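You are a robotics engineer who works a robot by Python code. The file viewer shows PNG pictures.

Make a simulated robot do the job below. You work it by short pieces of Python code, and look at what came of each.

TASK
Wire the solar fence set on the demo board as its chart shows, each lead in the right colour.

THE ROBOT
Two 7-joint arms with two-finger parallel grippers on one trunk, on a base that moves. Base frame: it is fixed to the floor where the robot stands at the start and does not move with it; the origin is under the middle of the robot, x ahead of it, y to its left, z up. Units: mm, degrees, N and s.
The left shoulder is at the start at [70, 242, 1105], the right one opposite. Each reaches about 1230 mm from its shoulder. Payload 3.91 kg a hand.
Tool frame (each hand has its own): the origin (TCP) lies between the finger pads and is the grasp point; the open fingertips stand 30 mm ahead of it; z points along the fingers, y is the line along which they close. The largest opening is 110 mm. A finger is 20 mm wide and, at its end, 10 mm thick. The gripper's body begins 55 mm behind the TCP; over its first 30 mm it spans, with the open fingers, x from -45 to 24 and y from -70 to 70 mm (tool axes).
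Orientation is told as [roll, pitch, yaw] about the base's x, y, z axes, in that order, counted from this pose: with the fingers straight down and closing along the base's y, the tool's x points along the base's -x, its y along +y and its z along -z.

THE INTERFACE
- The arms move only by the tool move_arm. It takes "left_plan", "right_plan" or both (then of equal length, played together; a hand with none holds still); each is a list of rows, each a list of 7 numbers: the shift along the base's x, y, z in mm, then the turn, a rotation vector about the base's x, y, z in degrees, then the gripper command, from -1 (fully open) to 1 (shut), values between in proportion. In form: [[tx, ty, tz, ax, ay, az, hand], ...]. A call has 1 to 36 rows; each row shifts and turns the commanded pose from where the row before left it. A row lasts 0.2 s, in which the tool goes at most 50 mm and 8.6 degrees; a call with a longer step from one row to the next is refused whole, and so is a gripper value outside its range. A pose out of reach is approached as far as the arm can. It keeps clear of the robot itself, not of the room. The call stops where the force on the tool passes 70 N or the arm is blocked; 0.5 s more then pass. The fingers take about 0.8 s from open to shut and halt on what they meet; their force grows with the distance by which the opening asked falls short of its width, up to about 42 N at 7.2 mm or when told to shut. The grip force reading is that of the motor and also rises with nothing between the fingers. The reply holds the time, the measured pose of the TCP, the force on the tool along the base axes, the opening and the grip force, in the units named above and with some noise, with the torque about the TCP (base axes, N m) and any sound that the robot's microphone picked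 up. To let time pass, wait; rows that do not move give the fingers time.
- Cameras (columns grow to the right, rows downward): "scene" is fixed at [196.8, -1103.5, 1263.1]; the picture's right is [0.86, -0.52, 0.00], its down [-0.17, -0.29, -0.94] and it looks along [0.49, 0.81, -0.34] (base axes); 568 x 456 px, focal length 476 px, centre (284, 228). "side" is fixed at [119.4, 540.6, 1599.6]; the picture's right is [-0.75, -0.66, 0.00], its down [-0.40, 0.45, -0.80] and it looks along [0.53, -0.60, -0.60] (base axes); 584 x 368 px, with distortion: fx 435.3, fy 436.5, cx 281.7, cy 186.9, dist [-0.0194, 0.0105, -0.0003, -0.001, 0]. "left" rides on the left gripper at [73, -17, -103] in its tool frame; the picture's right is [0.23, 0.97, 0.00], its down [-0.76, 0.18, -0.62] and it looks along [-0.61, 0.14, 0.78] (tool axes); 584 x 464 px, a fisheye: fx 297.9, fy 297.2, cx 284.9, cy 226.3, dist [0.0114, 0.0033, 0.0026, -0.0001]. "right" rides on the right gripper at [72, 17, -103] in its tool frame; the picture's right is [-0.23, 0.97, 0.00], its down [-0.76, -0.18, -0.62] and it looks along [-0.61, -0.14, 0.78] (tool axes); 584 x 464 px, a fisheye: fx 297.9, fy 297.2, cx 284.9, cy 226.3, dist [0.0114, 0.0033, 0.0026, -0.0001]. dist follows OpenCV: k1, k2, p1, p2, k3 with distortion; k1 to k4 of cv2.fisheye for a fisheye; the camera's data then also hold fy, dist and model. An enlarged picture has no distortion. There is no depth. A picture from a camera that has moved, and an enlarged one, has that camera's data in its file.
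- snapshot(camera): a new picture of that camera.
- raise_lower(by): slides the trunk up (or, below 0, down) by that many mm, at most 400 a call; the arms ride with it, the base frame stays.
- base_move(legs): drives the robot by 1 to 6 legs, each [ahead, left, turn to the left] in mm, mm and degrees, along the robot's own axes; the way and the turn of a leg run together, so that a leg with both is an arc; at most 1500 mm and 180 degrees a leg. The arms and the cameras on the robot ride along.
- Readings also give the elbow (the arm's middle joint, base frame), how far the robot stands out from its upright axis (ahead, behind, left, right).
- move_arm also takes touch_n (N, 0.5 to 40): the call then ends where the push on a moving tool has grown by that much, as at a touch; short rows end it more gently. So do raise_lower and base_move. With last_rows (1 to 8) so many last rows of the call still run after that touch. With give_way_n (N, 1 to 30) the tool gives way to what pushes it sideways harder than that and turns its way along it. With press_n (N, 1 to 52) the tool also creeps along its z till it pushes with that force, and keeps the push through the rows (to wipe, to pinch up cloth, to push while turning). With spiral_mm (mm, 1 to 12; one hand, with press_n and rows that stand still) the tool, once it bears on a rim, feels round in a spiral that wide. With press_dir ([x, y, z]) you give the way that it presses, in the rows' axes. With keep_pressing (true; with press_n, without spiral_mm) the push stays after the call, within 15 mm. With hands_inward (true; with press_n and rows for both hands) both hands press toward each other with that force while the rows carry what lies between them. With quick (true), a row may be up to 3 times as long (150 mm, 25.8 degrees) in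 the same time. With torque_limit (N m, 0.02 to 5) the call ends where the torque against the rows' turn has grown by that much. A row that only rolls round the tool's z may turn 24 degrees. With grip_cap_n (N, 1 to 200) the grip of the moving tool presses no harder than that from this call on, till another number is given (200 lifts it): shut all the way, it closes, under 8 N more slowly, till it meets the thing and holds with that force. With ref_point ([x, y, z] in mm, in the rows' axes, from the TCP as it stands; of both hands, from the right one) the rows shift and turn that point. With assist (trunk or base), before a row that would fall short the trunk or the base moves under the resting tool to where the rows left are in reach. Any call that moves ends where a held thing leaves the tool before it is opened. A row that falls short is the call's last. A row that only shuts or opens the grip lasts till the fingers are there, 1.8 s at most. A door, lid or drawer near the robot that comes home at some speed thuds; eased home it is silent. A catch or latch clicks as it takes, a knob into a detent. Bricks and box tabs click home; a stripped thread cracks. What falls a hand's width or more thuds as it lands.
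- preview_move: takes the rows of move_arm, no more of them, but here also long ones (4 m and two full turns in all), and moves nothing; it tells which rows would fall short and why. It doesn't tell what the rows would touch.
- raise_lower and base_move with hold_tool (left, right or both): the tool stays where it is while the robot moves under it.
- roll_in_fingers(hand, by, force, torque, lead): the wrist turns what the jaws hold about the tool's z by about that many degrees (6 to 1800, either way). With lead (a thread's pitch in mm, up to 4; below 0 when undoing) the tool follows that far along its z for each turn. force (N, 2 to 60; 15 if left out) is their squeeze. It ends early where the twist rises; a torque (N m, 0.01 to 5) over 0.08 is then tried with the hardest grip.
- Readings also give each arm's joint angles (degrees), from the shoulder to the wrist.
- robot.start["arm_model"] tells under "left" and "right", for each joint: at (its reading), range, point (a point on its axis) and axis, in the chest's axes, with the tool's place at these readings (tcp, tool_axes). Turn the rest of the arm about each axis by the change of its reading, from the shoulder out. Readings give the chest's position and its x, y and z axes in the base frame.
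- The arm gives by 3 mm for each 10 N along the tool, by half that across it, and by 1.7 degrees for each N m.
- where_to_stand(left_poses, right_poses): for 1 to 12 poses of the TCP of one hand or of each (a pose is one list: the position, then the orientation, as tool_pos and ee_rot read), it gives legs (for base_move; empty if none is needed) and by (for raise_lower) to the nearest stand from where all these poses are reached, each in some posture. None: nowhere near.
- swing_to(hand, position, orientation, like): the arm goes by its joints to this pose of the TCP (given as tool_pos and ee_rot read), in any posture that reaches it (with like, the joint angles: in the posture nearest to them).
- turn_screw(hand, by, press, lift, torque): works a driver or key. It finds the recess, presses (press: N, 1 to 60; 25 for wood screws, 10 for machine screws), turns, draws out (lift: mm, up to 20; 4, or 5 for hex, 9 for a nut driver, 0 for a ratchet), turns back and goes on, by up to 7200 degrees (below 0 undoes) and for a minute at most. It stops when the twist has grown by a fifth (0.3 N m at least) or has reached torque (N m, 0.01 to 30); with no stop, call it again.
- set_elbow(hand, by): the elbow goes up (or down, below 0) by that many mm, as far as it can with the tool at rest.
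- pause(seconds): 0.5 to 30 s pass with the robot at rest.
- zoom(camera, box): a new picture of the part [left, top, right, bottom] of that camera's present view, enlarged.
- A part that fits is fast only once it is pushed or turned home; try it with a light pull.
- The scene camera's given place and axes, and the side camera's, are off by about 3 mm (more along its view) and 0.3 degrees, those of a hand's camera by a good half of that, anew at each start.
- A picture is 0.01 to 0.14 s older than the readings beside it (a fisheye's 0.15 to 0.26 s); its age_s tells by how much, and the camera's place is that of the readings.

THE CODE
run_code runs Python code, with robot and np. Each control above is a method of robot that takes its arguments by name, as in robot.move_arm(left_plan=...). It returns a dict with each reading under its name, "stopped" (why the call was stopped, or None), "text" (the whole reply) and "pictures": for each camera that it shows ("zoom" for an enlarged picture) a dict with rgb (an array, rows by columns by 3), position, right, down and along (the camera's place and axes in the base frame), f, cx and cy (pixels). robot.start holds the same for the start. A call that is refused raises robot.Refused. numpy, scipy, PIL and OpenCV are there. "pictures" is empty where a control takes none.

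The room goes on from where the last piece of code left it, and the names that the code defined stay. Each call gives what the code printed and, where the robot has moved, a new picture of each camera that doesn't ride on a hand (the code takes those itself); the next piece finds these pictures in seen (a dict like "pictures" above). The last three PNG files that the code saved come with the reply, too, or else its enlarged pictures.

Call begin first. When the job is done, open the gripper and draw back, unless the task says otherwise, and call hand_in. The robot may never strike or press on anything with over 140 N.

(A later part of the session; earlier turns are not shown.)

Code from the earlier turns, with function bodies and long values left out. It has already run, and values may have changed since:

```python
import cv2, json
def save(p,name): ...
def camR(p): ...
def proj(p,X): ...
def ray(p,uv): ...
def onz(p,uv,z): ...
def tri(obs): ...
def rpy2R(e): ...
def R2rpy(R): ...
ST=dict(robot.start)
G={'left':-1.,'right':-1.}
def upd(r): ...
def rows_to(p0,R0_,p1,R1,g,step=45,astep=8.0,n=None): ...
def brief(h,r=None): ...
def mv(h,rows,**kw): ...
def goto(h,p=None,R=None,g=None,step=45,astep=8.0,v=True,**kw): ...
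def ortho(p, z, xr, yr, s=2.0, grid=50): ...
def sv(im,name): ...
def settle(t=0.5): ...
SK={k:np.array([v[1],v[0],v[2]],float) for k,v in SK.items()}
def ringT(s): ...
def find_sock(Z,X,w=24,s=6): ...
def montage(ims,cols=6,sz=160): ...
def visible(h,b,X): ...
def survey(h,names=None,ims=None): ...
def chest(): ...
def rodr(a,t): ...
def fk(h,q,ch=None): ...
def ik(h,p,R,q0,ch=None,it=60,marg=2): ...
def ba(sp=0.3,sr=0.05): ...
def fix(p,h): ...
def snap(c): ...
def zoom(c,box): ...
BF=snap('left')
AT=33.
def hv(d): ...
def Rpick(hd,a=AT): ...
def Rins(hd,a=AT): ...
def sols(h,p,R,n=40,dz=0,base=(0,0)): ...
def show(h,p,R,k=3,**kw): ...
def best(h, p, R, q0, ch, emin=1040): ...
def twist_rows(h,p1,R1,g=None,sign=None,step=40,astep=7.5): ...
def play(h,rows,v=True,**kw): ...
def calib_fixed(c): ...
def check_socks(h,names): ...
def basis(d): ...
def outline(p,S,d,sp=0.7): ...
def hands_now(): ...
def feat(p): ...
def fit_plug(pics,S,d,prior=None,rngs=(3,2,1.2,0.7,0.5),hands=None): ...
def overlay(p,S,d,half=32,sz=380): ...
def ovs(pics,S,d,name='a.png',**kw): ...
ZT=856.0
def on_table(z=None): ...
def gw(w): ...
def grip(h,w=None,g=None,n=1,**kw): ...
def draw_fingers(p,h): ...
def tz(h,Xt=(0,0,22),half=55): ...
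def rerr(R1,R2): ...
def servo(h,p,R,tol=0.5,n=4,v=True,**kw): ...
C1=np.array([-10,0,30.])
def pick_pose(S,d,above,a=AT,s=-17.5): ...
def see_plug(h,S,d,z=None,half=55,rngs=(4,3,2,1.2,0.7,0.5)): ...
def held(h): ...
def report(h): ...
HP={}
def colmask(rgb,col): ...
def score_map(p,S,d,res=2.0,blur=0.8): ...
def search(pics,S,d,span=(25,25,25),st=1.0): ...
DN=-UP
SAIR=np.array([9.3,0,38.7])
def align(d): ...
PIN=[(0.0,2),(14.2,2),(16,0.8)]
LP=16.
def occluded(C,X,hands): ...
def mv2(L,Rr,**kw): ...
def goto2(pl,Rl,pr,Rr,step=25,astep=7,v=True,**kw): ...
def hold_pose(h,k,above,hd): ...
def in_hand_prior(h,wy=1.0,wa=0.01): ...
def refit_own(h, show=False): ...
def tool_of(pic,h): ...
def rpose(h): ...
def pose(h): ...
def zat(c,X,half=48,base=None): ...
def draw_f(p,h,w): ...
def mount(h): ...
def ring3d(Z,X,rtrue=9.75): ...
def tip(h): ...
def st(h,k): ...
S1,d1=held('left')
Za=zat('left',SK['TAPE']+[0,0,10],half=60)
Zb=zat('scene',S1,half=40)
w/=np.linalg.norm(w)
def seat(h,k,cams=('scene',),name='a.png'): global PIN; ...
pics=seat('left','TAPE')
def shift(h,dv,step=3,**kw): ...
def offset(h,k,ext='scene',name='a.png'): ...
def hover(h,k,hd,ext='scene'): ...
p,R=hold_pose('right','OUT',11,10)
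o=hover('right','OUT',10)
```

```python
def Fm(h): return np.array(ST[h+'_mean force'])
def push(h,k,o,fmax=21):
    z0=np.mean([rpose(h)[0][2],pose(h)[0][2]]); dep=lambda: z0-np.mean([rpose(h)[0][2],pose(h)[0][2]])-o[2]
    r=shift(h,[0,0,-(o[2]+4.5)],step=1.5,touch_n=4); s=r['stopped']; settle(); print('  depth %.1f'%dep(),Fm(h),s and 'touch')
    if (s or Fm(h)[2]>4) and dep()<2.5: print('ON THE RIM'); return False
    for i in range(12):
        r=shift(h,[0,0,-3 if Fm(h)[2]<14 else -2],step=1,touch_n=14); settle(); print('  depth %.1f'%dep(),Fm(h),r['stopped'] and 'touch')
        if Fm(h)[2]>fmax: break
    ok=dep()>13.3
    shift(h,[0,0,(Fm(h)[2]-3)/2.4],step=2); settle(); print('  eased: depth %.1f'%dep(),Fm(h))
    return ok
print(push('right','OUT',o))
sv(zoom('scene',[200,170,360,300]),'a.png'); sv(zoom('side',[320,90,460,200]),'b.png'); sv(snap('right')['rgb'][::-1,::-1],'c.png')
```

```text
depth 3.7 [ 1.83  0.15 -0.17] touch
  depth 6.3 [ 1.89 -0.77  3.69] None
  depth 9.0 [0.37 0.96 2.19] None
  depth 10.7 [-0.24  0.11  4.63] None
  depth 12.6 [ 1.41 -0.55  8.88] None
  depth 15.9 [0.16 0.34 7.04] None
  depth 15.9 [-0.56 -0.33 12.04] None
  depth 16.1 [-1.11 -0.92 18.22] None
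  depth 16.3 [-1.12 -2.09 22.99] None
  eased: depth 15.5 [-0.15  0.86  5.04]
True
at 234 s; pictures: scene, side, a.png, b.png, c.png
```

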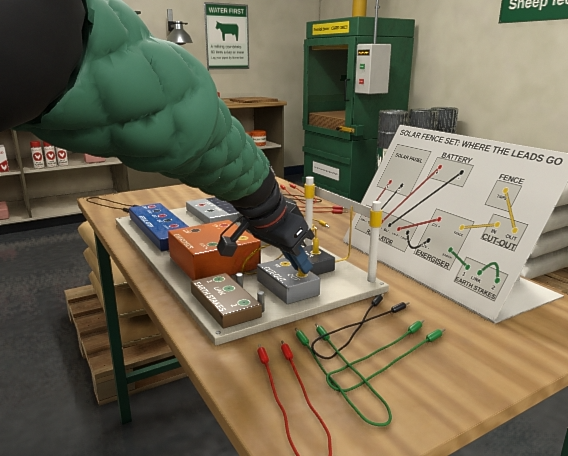

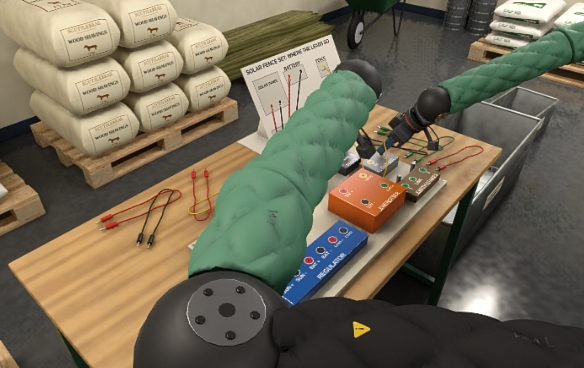

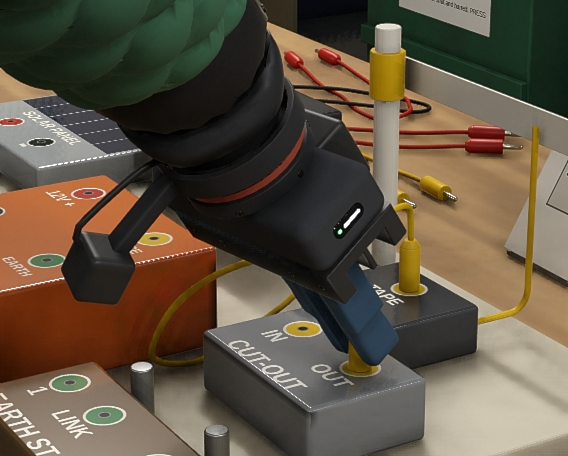

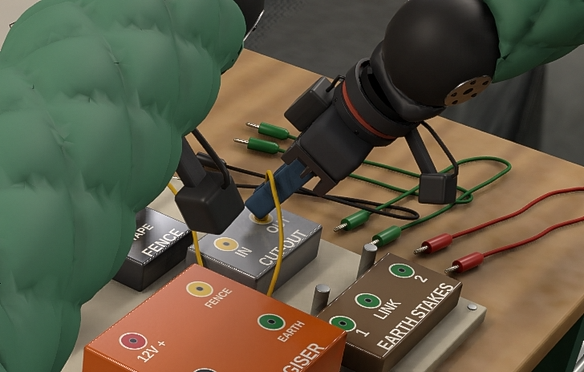

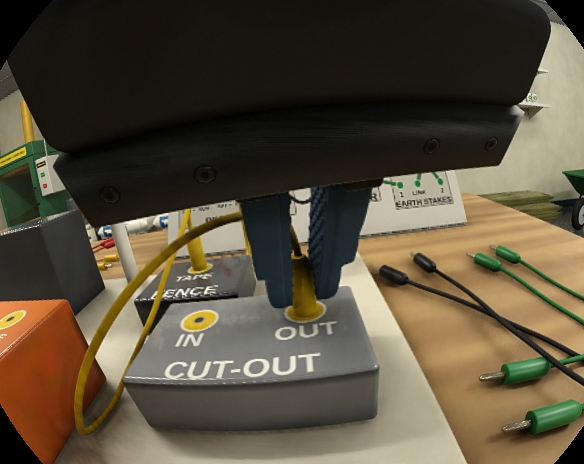

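```python
def release(h,w0=24,back=50,up=20):
    grip(h,w0); settle()
    P,R=pose(h); w=R[:,2].copy(); w[2]=0; w/=np.linalg.norm(w)
    r=shift(h,-back*w+[0,0,up],step=6,touch_n=6); settle(); print('released',r['stopped'],Fm(h))
def seatpic(h,k,ext='scene',name='a.png'):
    Za=zat(h,SK[k]+[0,0,12],half=50); ims=[]
    for p in [Za]+([zat(ext,SK[k]+[0,0,10],half=40 if ext=='scene' else 32)] if ext else []):
        c=proj(p,SK[k]+[0,0,12])[0]; sc=p['f']/np.linalg.norm(SK[k]-p['position']); kk=300/(56*sc)*(-1 if p is Za else 1)
        ims.append(cv2.warpAffine(p['rgb'],np.array([[kk,0,150-kk*c[0]],[0,kk,150-kk*c[1]]]),(300,300),flags=cv2.INTER_CUBIC))
    sv(np.concatenate(ims,1),name)
release('right'); seatpic('right','OUT')
goto('right',[540,-520,1100],Rins(10),step=20); settle()
sv(zoom('scene',[200,170,360,300]),'b.png')
```

```text
released None [ 0.23 -0.36 -0.37]
right t=241.1 pos [ 541.  -521.3 1097.9] rpy [  0.  -32.8   9.9] F [-1.1 -0.1 -0.5] w 24.4 gf 0.1 q [117, 68, -119, 118, 74, -57, 46] stop None
at 242 s; pictures: scene, side, a.png, b.png
```

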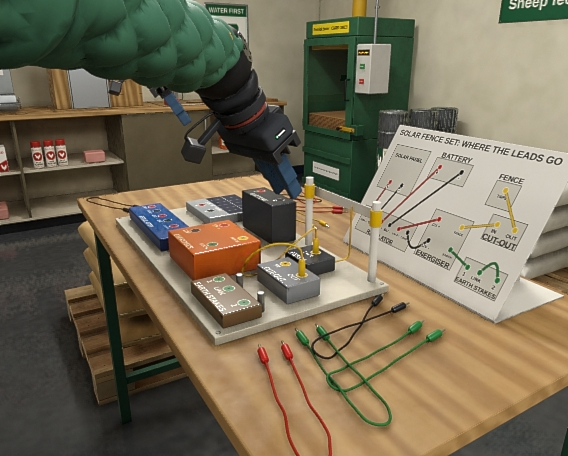

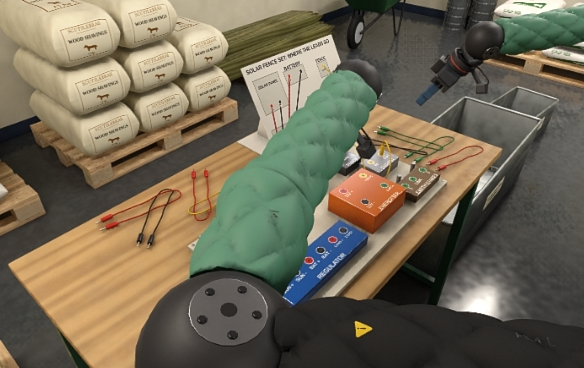

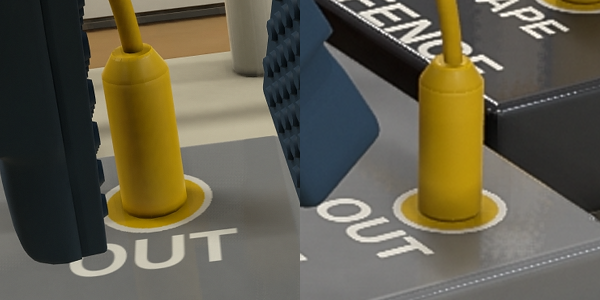

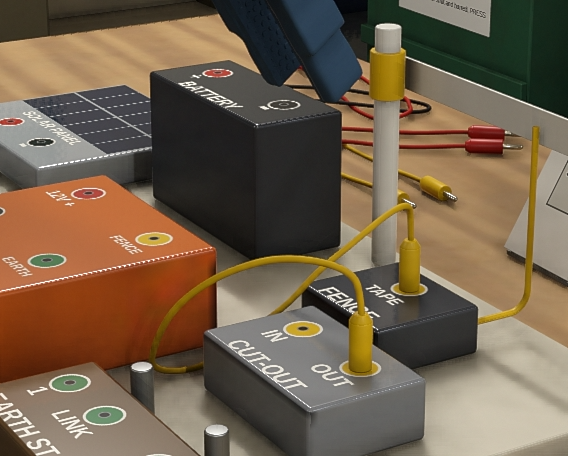

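```python
def base_to(x,y):
    bx,by,hd=ST['robot x, y, heading']; c,s=np.cos(np.radians(hd)),np.sin(np.radians(hd)); dx,dy=x-bx,y-by
    r=upd(robot.base_move(legs=[[float(c*dx+s*dy),float(-s*dx+c*dy),0]])); print('base',ST['robot x, y, heading'],r['stopped']); return r
def find_on_table(h,X,hd,span=14,half=55):
    X=np.array([X[0],X[1],ZT]); Zp=zat(h,X-8*hv(hd),half=half); best_=None
    for dh in(0,-8,8,-16,16):
        S,sc=search([Zp],X,hv(hd+dh),(span,span,0))
        if best_ is None or sc>best_[0]: best_=(sc,S,hv(hd+dh))
    S,d,q=fit_plug([Zp],best_[1],best_[2],on_table()); print('plug',S,'hd %.1f'%np.degrees(np.arctan2(d[1],d[0])),'score %.2f'%best_[0],q); return S,d,Zp
def hdg(d): return np.degrees(np.arctan2(d[1],d[0]))
def prev(h,rows):
    t=robot.preview_move(**{h+'_plan':rows[:36]})['text']
    if 'every row is in reach' not in t: print('PREVIEW',t); return False
    return True
goto('right',[420,-620,1200],Rins(10),v=False)
play('left',twist_rows('left',[640,80,1150],Rpick(-40,40),sign=1,g=gw(22)))
base_to(-40,-60)
p,R=pick_pose(np.array([1018,-76,ZT]),hv(-40),90); rows=rows_to(*pose('left'),p,R,G['left'],30)
if prev('left',rows): play('left',rows); settle(1); print(ST['left_elbow'])
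S,d,Zp=find_on_table('left',[1018,-76],-40); ovs([Zp],S,d,half=45); sv(snap('left'),'b.png')
```

```text
left t=250.0 pos [ 640.6   80.7 1148.6] rpy [ -0.1  49.6 139.9] F [-0.1 -0.2  0.2] w 22.7 gf 0.1 q [108, 57, -108, 108, 86, -35, -164] stop None
base [-40.3, -62.0, -0.2] None
left t=255.4 pos [988.9 -53.1 968.1] rpy [ -0.2  57.  139.7] F [ 0.3 -0.3  0.1] w 22.7 gf 0.0 q [89, 28, -105, 79, 62, -20, -146] stop None
[525.1, 402.0, 1210.0]
plug [1018.54  -70.54  856.  ] hd -39.8 score 0.48 [(41, 1.0)]
at 256 s; pictures: scene, side, a.png, b.png
```

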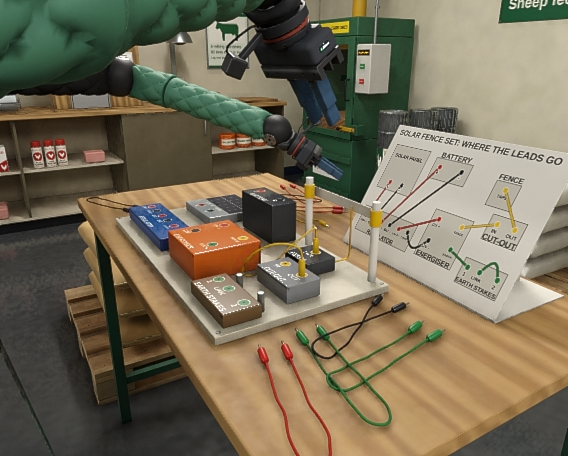

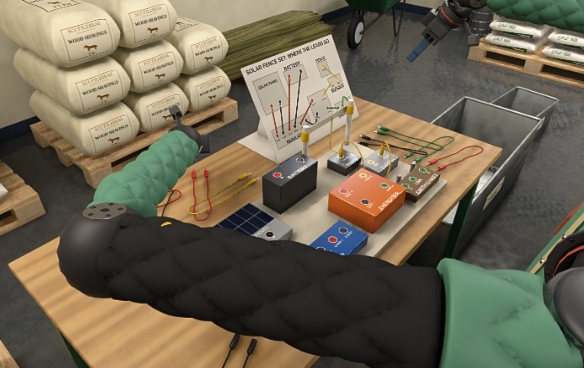

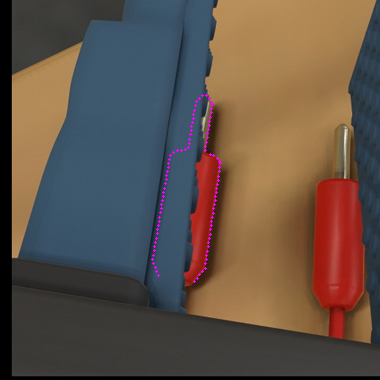

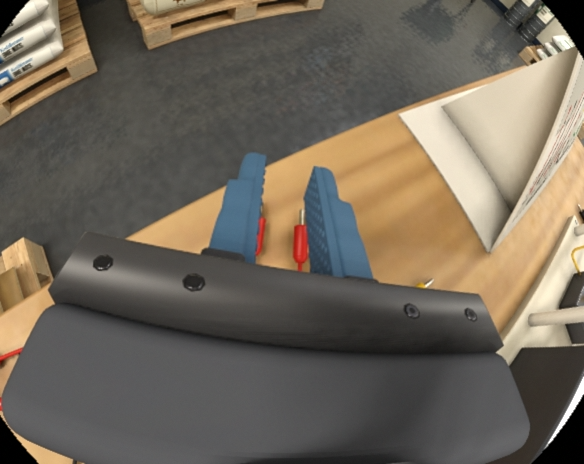

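```python
def above(h,S,d,a=AT,s=-17.5,wv=30):
    p,R=pick_pose(S,d,20,a,s); rows=rows_to(*pose(h),p,R,gw(wv),15)
    if not prev(h,rows): return None
    r=play(h,rows,touch_n=8); settle(1)
    return see_plug(h,S,d,half=65)
NPERP={'left':-18.7,'right':-18.7}
def take(h,S,d,a=AT,s=-17.5,w0=22):
    p,R=pick_pose(S,d,5,a,s); P0,R0_=pose(h); grip(h,w0)
    mv(h,rows_to(P0,R0_,p,R,G[h],5),touch_n=5); 
    if ST['stopped']: print('early touch',ST['stopped']); brief(h); return False
    r=shift(h,[0,0,-10],step=1,touch_n=2.5); s_=r['stopped']; settle(); P,Q=pose(h); c=P+Q@C1; print('touch',bool(s_),'C1',c,Fm(h))
    if not s_ or abs(c[2]-(S[2]-6))>2.5: print('odd touch'); return False
    shift(h,[0,0,0.7+max(Fm(h)[2],0)*0.35]); grip(h,g=1,n=2); settle(); print('grip',ST[h+'_grip_width'],ST[h+'_grasp_force'],Fm(h))
    if not 9.5<ST[h+'_grip_width']<11.8: return False
    ar=np.radians(a); dt=np.array([np.sin(ar),0,np.cos(ar)]); n=np.array([np.cos(ar),0,-np.sin(ar)])
    HP[h]=(C1+(NPERP[h]+24.74)*n-s*dt,dt)
    shift(h,[0,0,40],step=8); settle()
    S1,d1=held(h); P,Q=pose(h); Za=zat(h,S1,half=60); nn=Q@n
    S2,d2,q=fit_plug([Za],S1,d1,lambda S,d:[(S-S1)@nn/0.02,(d-d1)@nn/0.001,(d@Q[:,1])/0.003,(S-P)@Q[:,1]/0.15],rngs=(3,2,1.2,0.7,0.5))
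    print('own',(S2-P)@Q,d2@Q,q); HP[h]=((S2-P)@Q,d2@Q); ovs([Za],S2,d2,half=26,sz=300); return True
S,d,Zp=above('left',S,d); ovs([Zp],S,d,'b.png',sz=300); sv(zoom('side',[60,120,280,260]),'c.png')
```

```text
left t=260.0 pos [991.5 -49.8 893.4] rpy [  0.1  57.  140.1] F [0.1 0.4 1. ] w 30.8 gf 0.2 q [83, 27, -104, 75, 57, -17, -145] stop None
plug [1018.78  -70.6   856.  ] hd -40.0 [(135, 0.9)]
at 261 s; pictures: scene, side, b.png, c.png
```

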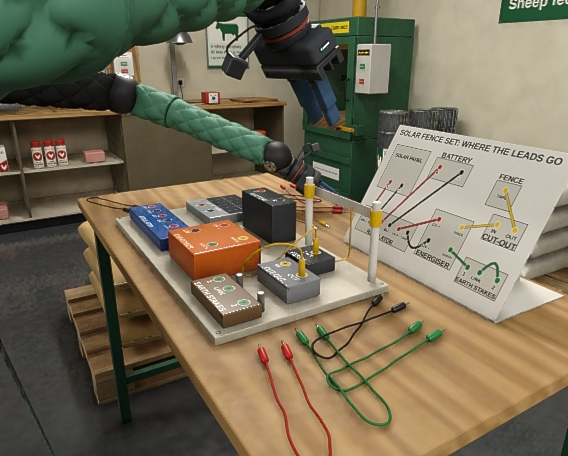

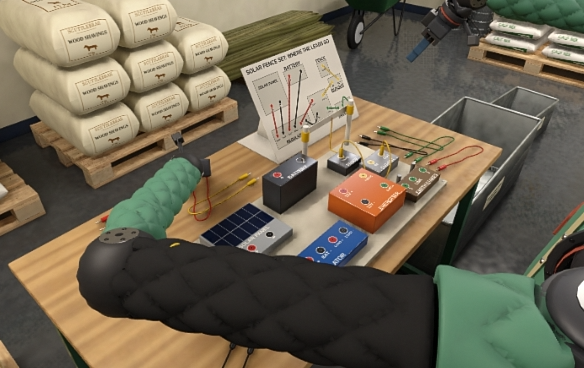

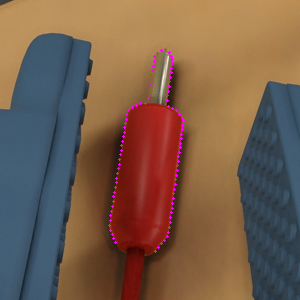

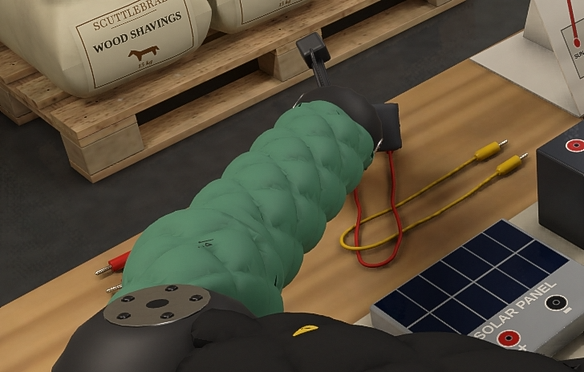

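```python
sv(zat('side',[870,15,855],half=22),'a.png'); sv(ortho(BF,855,(810,930),(-50,80),4,grid=0),'b.png')
```

```text
at 261 s; pictures: a.png, b.png
```

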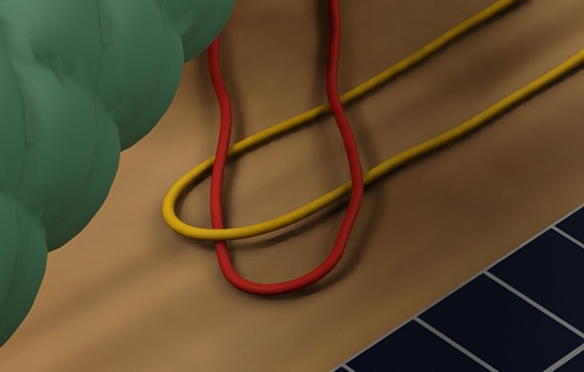

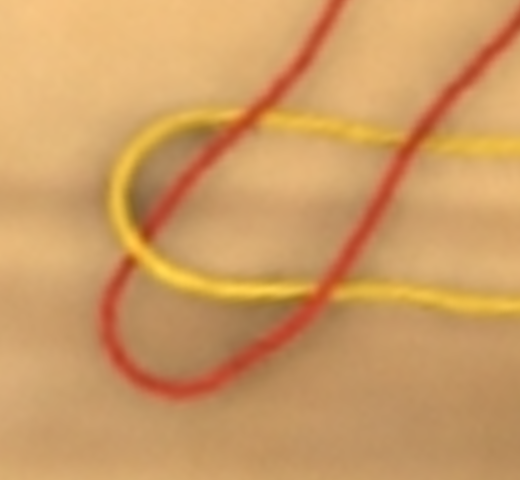

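```python
Sg=S+36*hv(-130)
p,R=pick_pose(Sg,d,24); goto('left',p,R,step=15,v=False); settle(1)
S,d,Zp=find_on_table('left',Sg,-42,span=8,half=65); ovs([Zp],S,d,'b.png',sz=300)
S,d,Zp=above('left',S,d)
print(take('left',S,d))
```

```text
plug [995.11 -97.48 856.  ] hd -35.6 score 0.62 [(135, 0.9)]
left t=263.9 pos [963.4 -77.5 893.4] rpy [  0.3  57.1 144.9] F [-1.2 -0.4 -0.1] w 30.8 gf 0.0 q [77, 27, -95, 80, 41, -26, -133] stop None
plug [993.88 -98.45 856.  ] hd -35.6 [(133, 0.9)]
touch True C1 [981.07 -89.67 849.84] [-0.25 -0.28  0.41]
grip 10.2 42.0 [ 0.13 -0.06  0.11]
own [ 3.75  0.12 40.08] [0.54 0.   0.84] [(40, 1.0)]
True
at 273 s; pictures: scene, side, b.png, a.png
```

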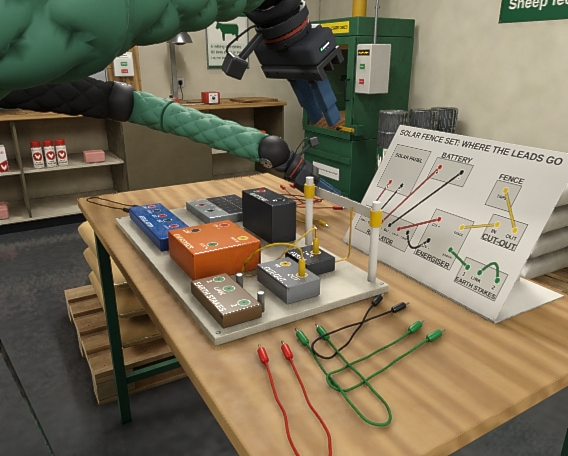

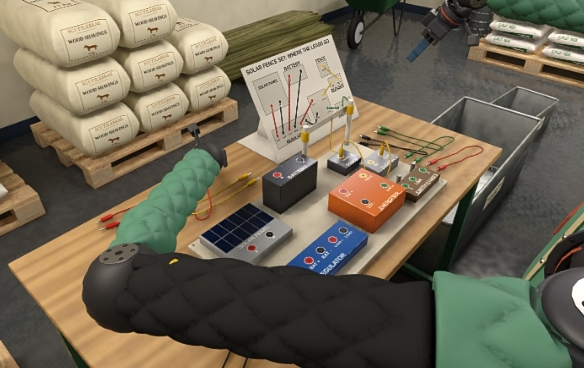

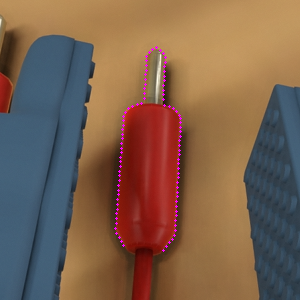

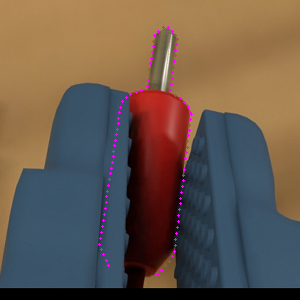

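```python
goto('left',[880,10,1060],Rpick(-30),step=20,v=False)
goto('left',[750,190,1010],Rpick(-15),step=20,v=False)
sv(zat('scene',[880,30,870],half=60),'a.png')
goto('left',[680,330,1010],Rpick(0),step=12); settle()
sv(zat('side',[850,60,870],half=100),'b.png')
```

```text
left t=282.3 pos [ 681.   328.1 1007.4] rpy [   0.2   57.  -179.4] F [ 0.5 -0.5 -0.7] w 10.2 gf 42.3 q [75, 77, -89, 129, 23, -54, -104] stop None
at 284 s; pictures: scene, side, a.png, b.png
```

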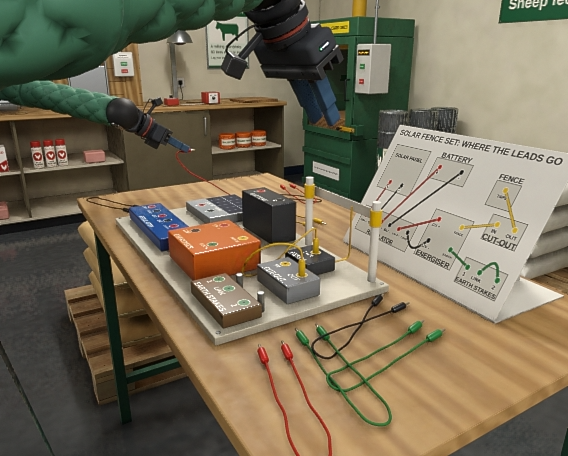

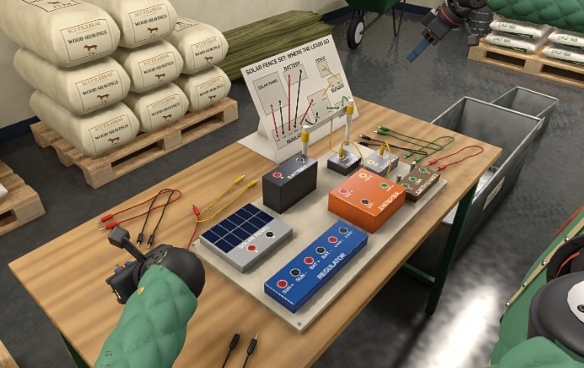

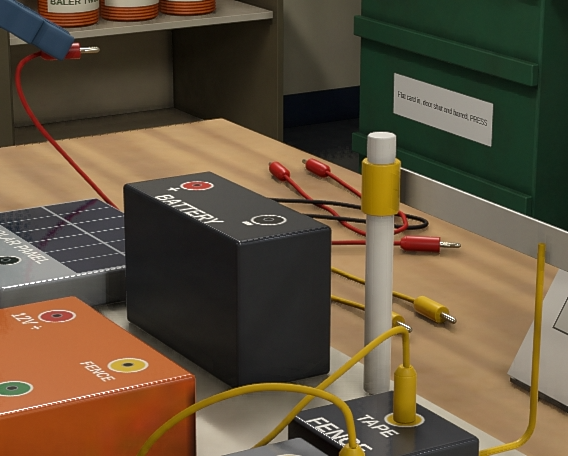

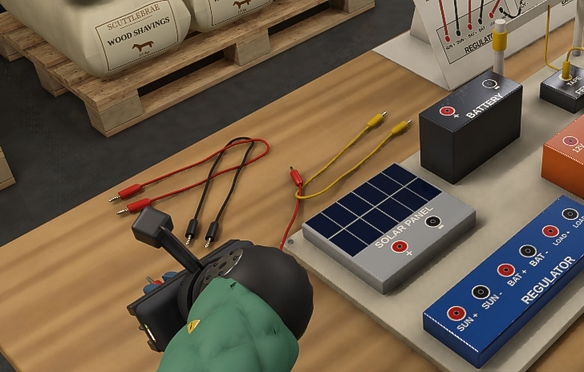

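```python
ims=[zat('side',[860,60,870],half=30)['rgb']]
goto('left',[690,320,1110],Rpick(0),step=8,v=False); ims.append(zat('side',[850,70,880],half=40)['rgb'])
goto('left',[700,310,1170],Rpick(0),step=8); settle(); ims.append(zat('side',[840,90,880],half=50)['rgb'])
sv(np.concatenate([cv2.resize(i,(400,260)) for i in ims],1),'a.png')
```

```text
left t=290.9 pos [ 699.9  307.4 1171.7] rpy [   0.2   56.9 -179.6] F [-0.3  0.4 -0.1] w 10.2 gf 42.4 q [89, 74, -83, 129, 44, -64, -115] stop None
at 292 s; pictures: scene, side, a.png
```

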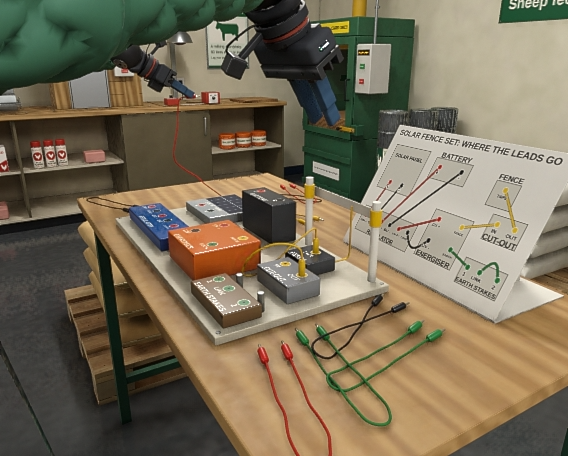

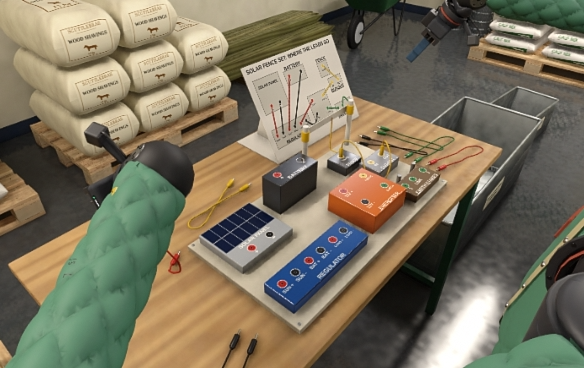

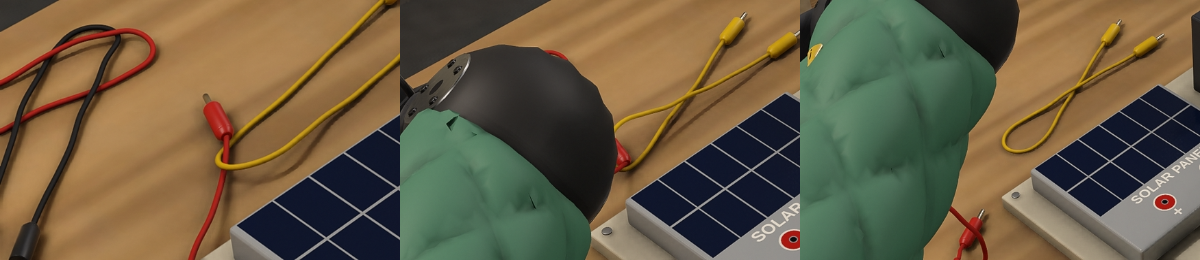

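```python
goto('left',[760,250,1330],Rpick(0,25),step=15,v=False)
goto('left',[800,200,1480],Rpick(-10,20),step=15,v=False)
base_to(-220,-150)
def find_hanging(h,X,hd,dist=85,span=(25,25,20),ext='scene'):
    R=Rins(hd); goto(h,np.array(X)-dist*hv(hd)-R@SAIR,R,g=gw(50),v=False); settle(4)
    Za=zat(h,X+np.array([0,0,8]),half=80); Zb=zat(ext,X+np.array([0,0,8]),half=40 if ext=='scene' else 32)
    S,sc=search([Za,Zb],np.array(X,float),DN,span)
    S,d,q=fit_plug([Za,Zb],S,DN); print('hanging',S,d,'score %.2f'%sc,q); ovs([Za,Zb],S,d,'b.png',sz=300); return S,d,q
def grab(h,S,d,hd,ext='scene'):
    R=align(d)@Rins(hd); goto(h,S-R@SAIR-18*hv(hd),R,g=gw(40),step=15,v=False); settle(1)
    for i in range(3):
        Za=zat(h,S-8*d,half=70); Zb=zat(ext,S,half=40 if ext=='scene' else 32)
        S,d,q=fit_plug([Za,Zb],S,d); P,Q=pose(h); e=(S-P)@Q-SAIR; print('  seat',(S-P)@Q,d@Q,q)
        if q[0][1]<0.6: print('POOR FIT'); ovs([Za,Zb],S,d); return False
        if np.linalg.norm(e)<1.3: break
        shift(h,Q@e,step=8); settle(1)
    else:
        Za=zat(h,S-8*d,half=70); Zb=zat(ext,S,half=40 if ext=='scene' else 32); S,d,q=fit_plug([Za,Zb],S,d); P,Q=pose(h)
    S,d,q=fit_plug([Za],S,d,lambda S_,d_:[*((S_-S)/0.25),*((d_-d)/0.002)],rngs=(1.2,0.7,0.5))
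    St=(S-P)@Q; dt=d@Q; St[1]=0; dt[1]=0; dt/=np.linalg.norm(dt); HP[h]=(St,dt); report(h)
    grip(h,17); grip(h,g=1,n=2); settle(); print('grip',ST[h+'_grip_width'],ST[h+'_grasp_force'])
    o='left' if h=='right' else 'right'; shift(o,[0,0,-40],step=10); settle()
    S1,d1=held(h); P,Q=pose(h); Za=zat(h,S1,half=60); Zb=zat(ext,S1,half=40 if ext=='scene' else 32); nn=np.cross(Q[:,1],d1)
    S2,d2,q=fit_plug([Za],S1,d1,lambda S,d:[(S-S1)@nn/0.02,(d-d1)@nn/0.001,(d@Q[:,1])/0.003,(S-P)@Q[:,1]/0.15],rngs=(2,1.2,0.7,0.5))
    print('own',(S2-P)@Q,d2@Q,q); HP[h]=((S2-P)@Q,d2@Q); ovs([Za,Zb],S2,d2,half=26,sz=300); return True
goto('left',[680,-50,1480],Rpick(-10,20),step=12)
goto('right',[500,-200,1120],Rins(20),v=False)
S,d,q=find_hanging('right',np.array([656,-48,1053.]),20)
```

```text
base [-221.9, -152.2, -0.5] None
left t=310.9 pos [ 680.4  -52.  1479.7] rpy [ -0.5  69.9 169.3] F [-0.7  0.2  0. ] w 10.2 gf 41.8 q [105, 38, -76, 101, 49, -69, -123] stop None
hanging [ 669.99  -47.74 1050.46] [ 0.02  0.01 -1.  ] score 0.44 [(136, 0.99), (146, 0.87)]
at 320 s; pictures: scene, side, b.png
```

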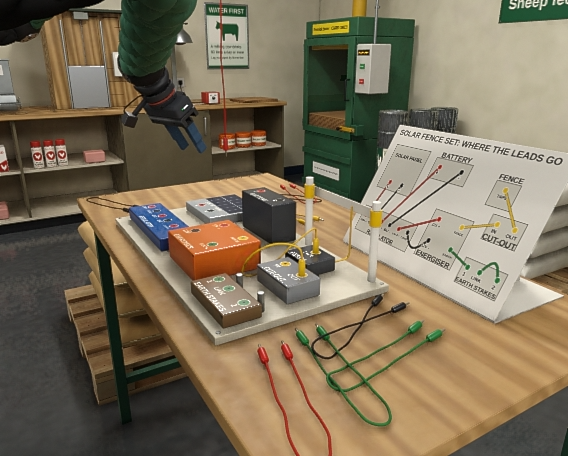

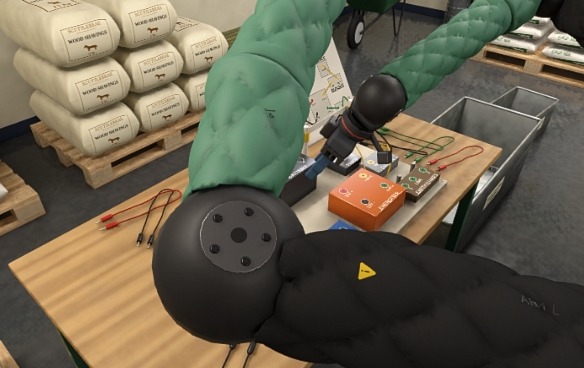

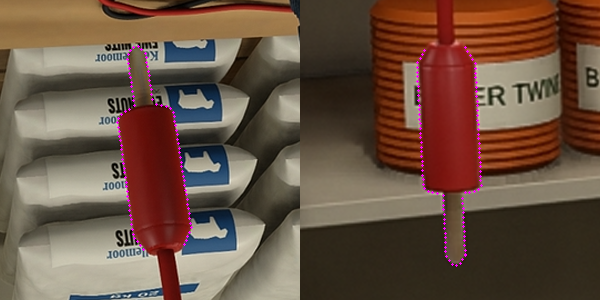

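```python
ok=grab('right',S,d,20)
def left_down():
    goto2([640,-40,1400],None,[600,-200,1150],Rins(20),v=False)
    goto2([610,-40,1200],Rpick(-20,45),[590,-310,1170],Rins(20),v=False)
    play('left',twist_rows('left',[600,-40,1170],Rins(-20),sign=-1)); settle(1)
if ok: left_down()
```

```text
seat [-5.33  0.52 49.66] [0.56 0.01 0.83] [(134, 0.97), (55, 0.8)]
  seat [11.03  0.71 38.28] [0.56 0.   0.83] [(133, 0.69), (118, 0.92)]
  seat [ 7.74 -0.63 38.87] [0.55 0.   0.83] [(134, 0.97), (101, 0.84)]
right held: shoulder [ 8.64  0.   39.2 ] a 33.7 side 0.0
grip 10.5 41.8
own [ 8.53 -0.04 39.04] [0.55 0.   0.83] [(49, 1.0)]
left t=344.3 pos [ 598.3  -42.  1168.5] rpy [  0.1 -32.9 -20.2] F [ 0.3 -0.7 -0.7] w 10.2 gf 42.0 q [74, 38, -58, 111, 61, -91, 42] stop None
at 345 s; pictures: scene, side, a.png
```

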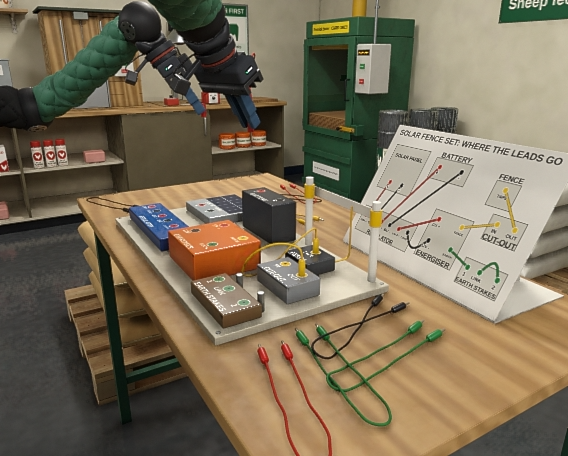

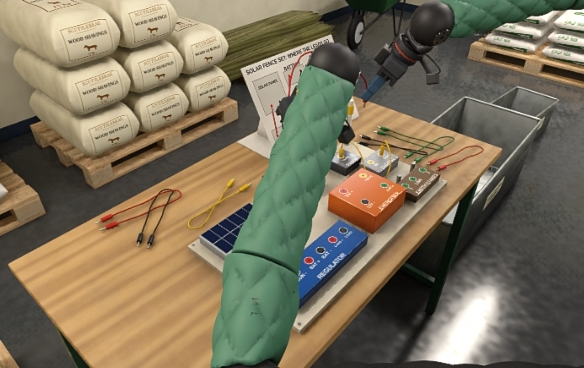

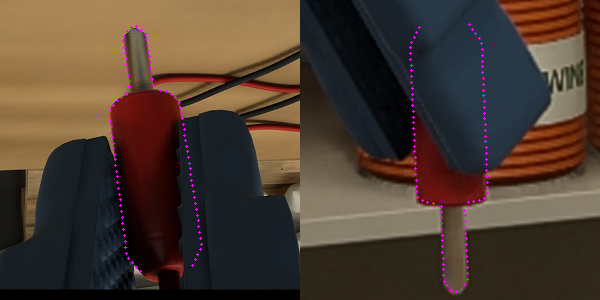

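```python
print(ST['left_elbow'],ST['right_elbow'])
sv(zoom('side',[250,20,450,150]),'a.png'); sv(zoom('scene',[110,0,290,145]),'b.png'); sv(snap('right')['rgb'][::-1,::-1],'c.png')
```

```text
[288.2, 402.1, 1132.1] [210.8, -765.5, 1389.1]
at 345 s; pictures: a.png, b.png, c.png
```

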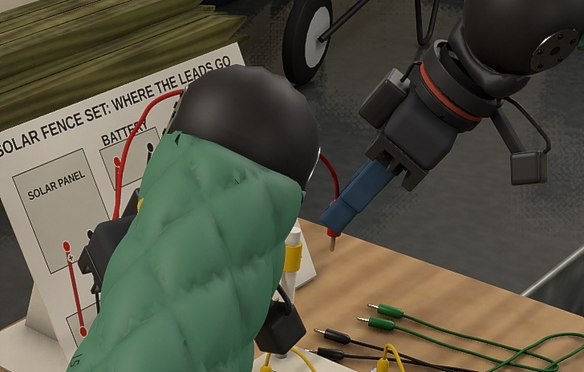

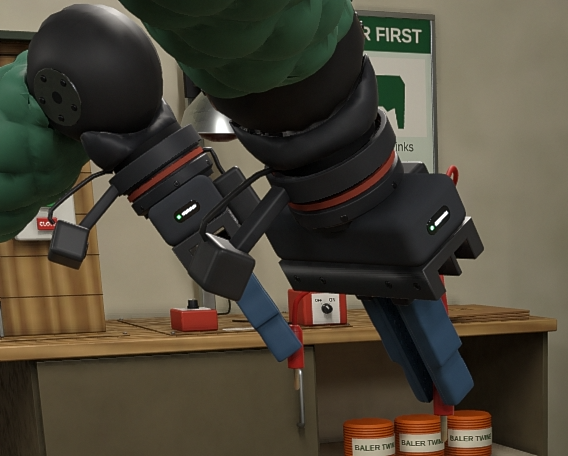

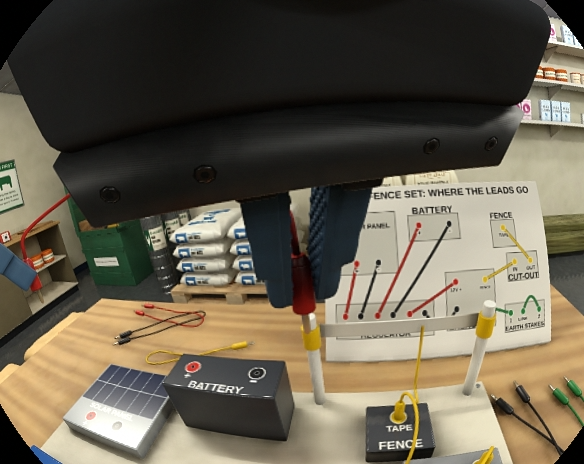

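```python
upd(robot.set_elbow(hand='left',by=170)); print(ST['left_elbow']); brief('left')
p,R=hold_pose('left','BAT+',11,-15)
goto2(p+[0,0,70],R,[590,-250,1100],Rins(20),step=15)
o=hover('left','BAT+',-15)
```

```text
[262.6, 441.1, 1295.9]
left t=347.2 pos [ 598.4  -41.9 1168.8] rpy [ -0.1 -32.8 -20.1] F [ 0.3  0.2 -0.5] w 10.2 gf 42.3 q [99, 44, -90, 111, 73, -72, 51] stop None
left t=351.0 pos [ 501.3   13.1 1026.5] rpy [ -0.4 -33.1 -14.8] F [-0.4  0.  -0.2] w 10.2 gf 42.3 q [89, 53, -95, 126, 57, -69, 64] stop None
right t=351.0 pos [ 587.4 -248.1 1100.3] rpy [  0.1 -33.1  20. ] F [-0.1 -0.4  0.1] w 10.5 gf 41.7 q [109, 41, -110, 113, 72, -57, 59] stop None
apart 282.0
  own [-1.89  2.13  9.47] ring 9.82 q 1.00 [(40, 1.0)] X3-SK [-1.11 -0.14  0.52]
  scene [-0.68  1.66  9.06] [ 0.01  0.   -1.  ] [(95, 0.97)]
  both [-0.9   1.99  8.92]
  own [-0.91  0.52 10.  ] ring 9.91 q 1.00 [(40, 1.0)] X3-SK [-0.91  0.26  1.51]
  scene [0.29 0.02 9.46] [ 0.01 -0.   -1.  ] [(97, 0.94)]
  both [0.12 0.38 9.4 ]
at 355 s; pictures: scene, side, a.png
```

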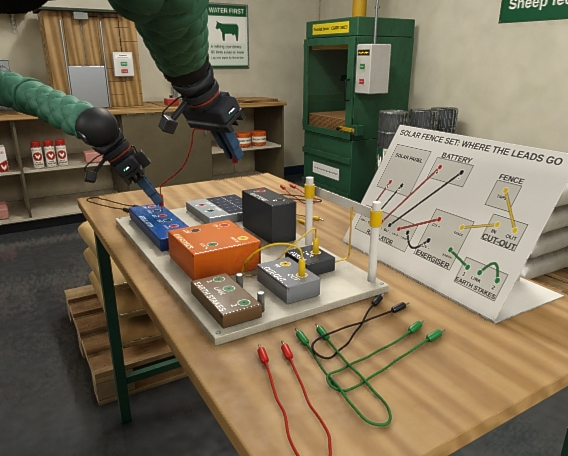

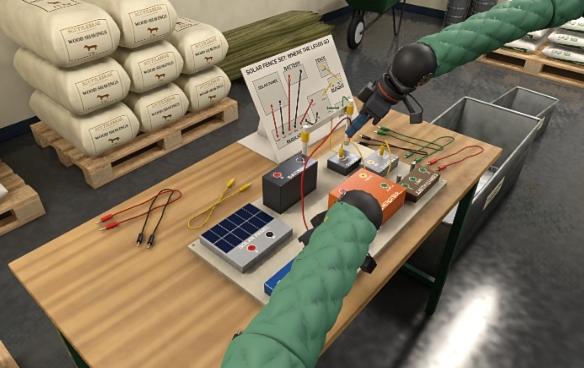

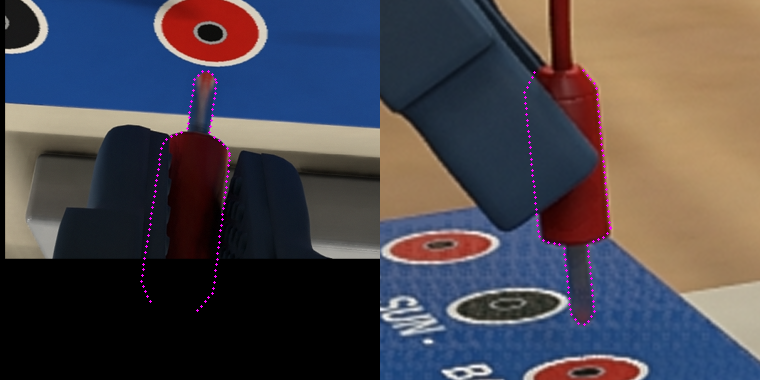

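```python
NPERP['left']=-19.7
ok=push('left','BAT+',o); print(ok)
if ok:
    release('left'); seatpic('left','BAT+',name='b.png')
    goto('left',[450,150,1080],Rins(-15),step=20,v=False); goto('left',[520,300,1150],Rins(-15),v=False)
    p,R=hold_pose('right','B+',11,25); goto('right',p+[0,0,50],R,step=15)
    o=hover('right','B+',25)
```

```text
depth 4.6 [-1.5   0.67  2.56] None
  depth 7.8 [-1.86  0.64  2.01] None
  depth 9.8 [-1.83  1.26  4.  ] None
  depth 10.9 [-1.64  1.43  8.99] None
  depth 15.4 [-3.61  2.93  7.38] None
  depth 16.3 [-1.56  2.63 10.14] None
  depth 16.3 [-3.57  3.91 16.64] None
  depth 16.9 [-1.7   2.56 20.94] None
  depth 16.7 [-0.94  3.01 25.5 ] None
  eased: depth 17.1 [0.21 3.11 4.44]
True
released None [0.03 0.31 0.23]
right t=381.8 pos [ 713.4 -129.9 1073. ] rpy [  0.4 -33.8  24.5] F [-0.2  0.3  0.2] w 10.5 gf 41.4 q [103, 25, -108, 91, 77, -52, 48] stop None
  own [-2.07 -0.11  9.39] ring 9.74 q 1.00 [(48, 0.73)] X3-SK [ 1.77  0.69 -0.29]
  scene [-2.   -0.15  9.25] [ 0. -0. -1.] [(64, 1.0)]
  both [-1.97 -0.08  9.31]
  own [0.16 0.51 9.58] ring 9.85 q 1.00 [(48, 0.71)] X3-SK [ 1.55 -0.19  0.83]
  scene [0.15 0.48 9.53] [ 0. -0. -1.] [(66, 1.0)]
  both [0.18 0.52 9.56]
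  own [-0.27 -0.48 10.37] ring 9.75 q 1.00 [(48, 0.77)] X3-SK [ 1.01 -0.24 -0.23]
  scene [-0.19 -0.56 10.16] [ 0. -0. -1.] [(64, 0.98)]
  both [-0.12 -0.44 10.25]
at 387 s; pictures: scene, side, b.png, a.png
```

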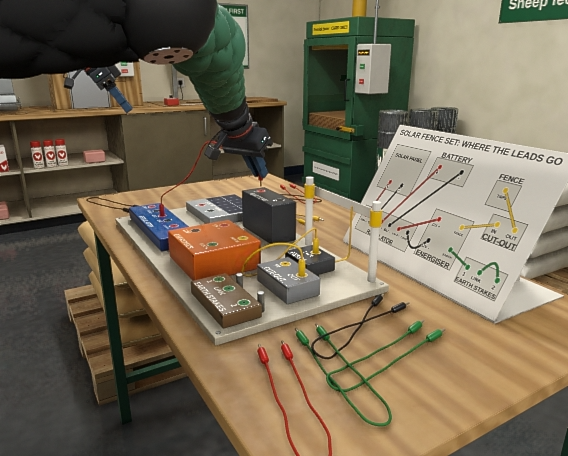

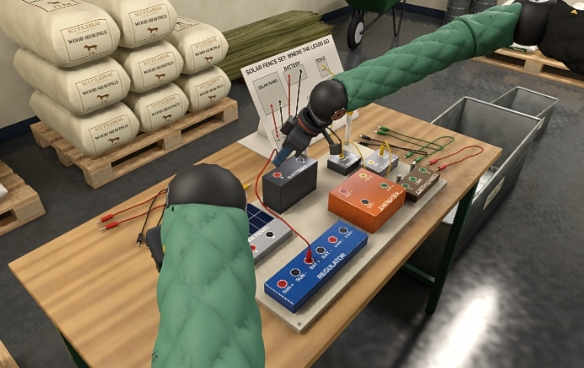

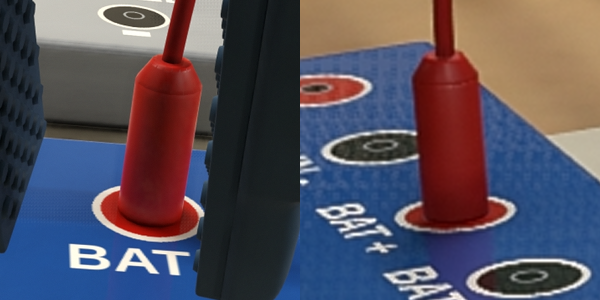

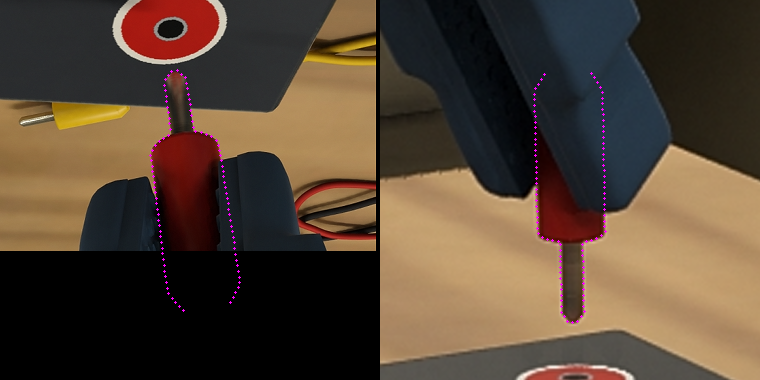

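```python
ok=push('right','B+',o); print(ok)
if ok:
    sv(zoom('side',[220,80,380,290]),'b.png')
    release('right',back=45,up=25); seatpic('right','B+')
    goto('right',[640,-260,1120],Rins(25),step=15,v=False); goto('right',[480,-560,1180],Rins(15))
```

```text
depth 4.0 [ 1.21 -1.42  1.08] None
  depth 5.8 [ 0.34 -0.79  3.2 ] None
  depth 8.7 [0.15 1.01 2.35] None
  depth 11.3 [-0.34  1.44  6.18] None
  depth 12.4 [-0.17  1.6   9.48] None
  depth 16.5 [0.12 1.97 7.21] None
  depth 16.7 [ 2.25  0.92 13.02] None
  depth 16.0 [ 1.76  0.49 18.54] None
  depth 16.1 [ 1.88  0.41 22.61] None
  eased: depth 16.5 [2.06 1.5  5.8 ]
True
released None [ 0.35 -0.02 -0.13]
right t=412.9 pos [ 478.3 -559.9 1181.9] rpy [  0.1 -33.3  14.9] F [ 0.9  0.2 -0.3] w 23.4 gf 0.1 q [118, 77, -108, 123, 82, -65, 33] stop None
at 413 s; pictures: scene, side, b.png, a.png
```

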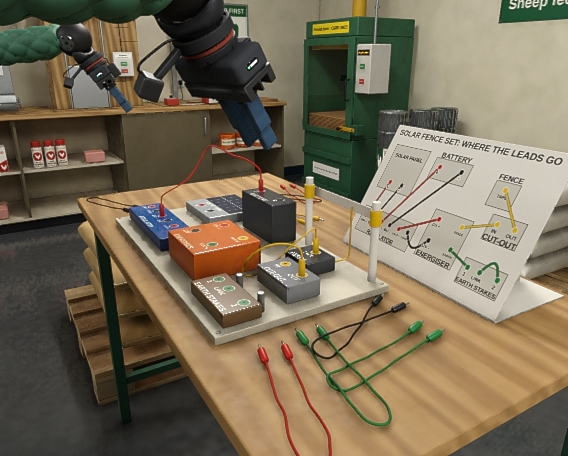

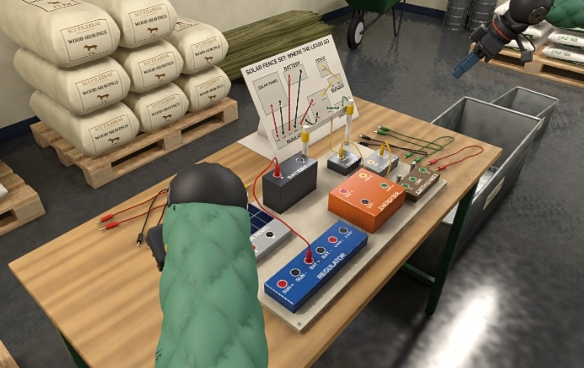

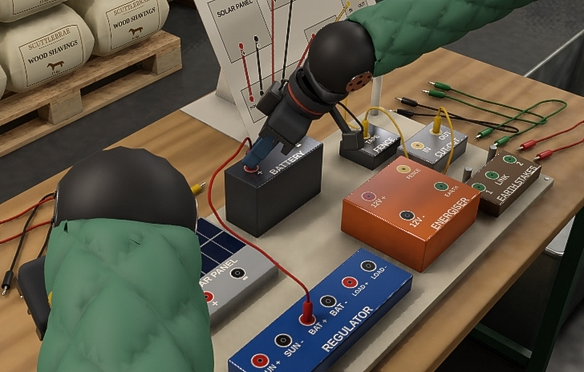

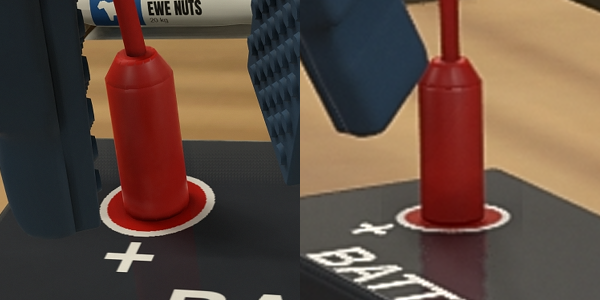

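```python
rows=twist_rows('left',[660,260,1170],Rpick(-20,40),sign=1,g=gw(60)); prev('left',rows); play('left',rows)
base_to(-60,-100)
rows=rows_to(*pose('left'),[880,0,1020],Rpick(-85,36),G['left'],30)
if prev('left',rows): play('left',rows); settle(1); print(ST['left_elbow'])
B=snap('left'); sv(ortho(B,ZT,(760,1060),(-250,250),2),'a.png')
```

```text
left t=418.9 pos [ 658.8  262.1 1168.1] rpy [  0.7  50.2 160.5] F [-0.1 -0.8 -0.7] w 59.6 gf 0.1 q [98, 68, -93, 104, 76, -45, -156] stop None
base [-56.8, -98.2, -0.2] None
PREVIEW left hand would fall short: row 4, 5, 6, 7, 8, 9, 10, 11, 12 (row 4: joint 7 at its end (1 is at the shoulder); short by 28.0 mm and 7.0 degrees; another posture of the arm reaches the last pose; with assist the robot looks for a place from which the rows are in reach)
at 422 s; pictures: scene, side, a.png
```

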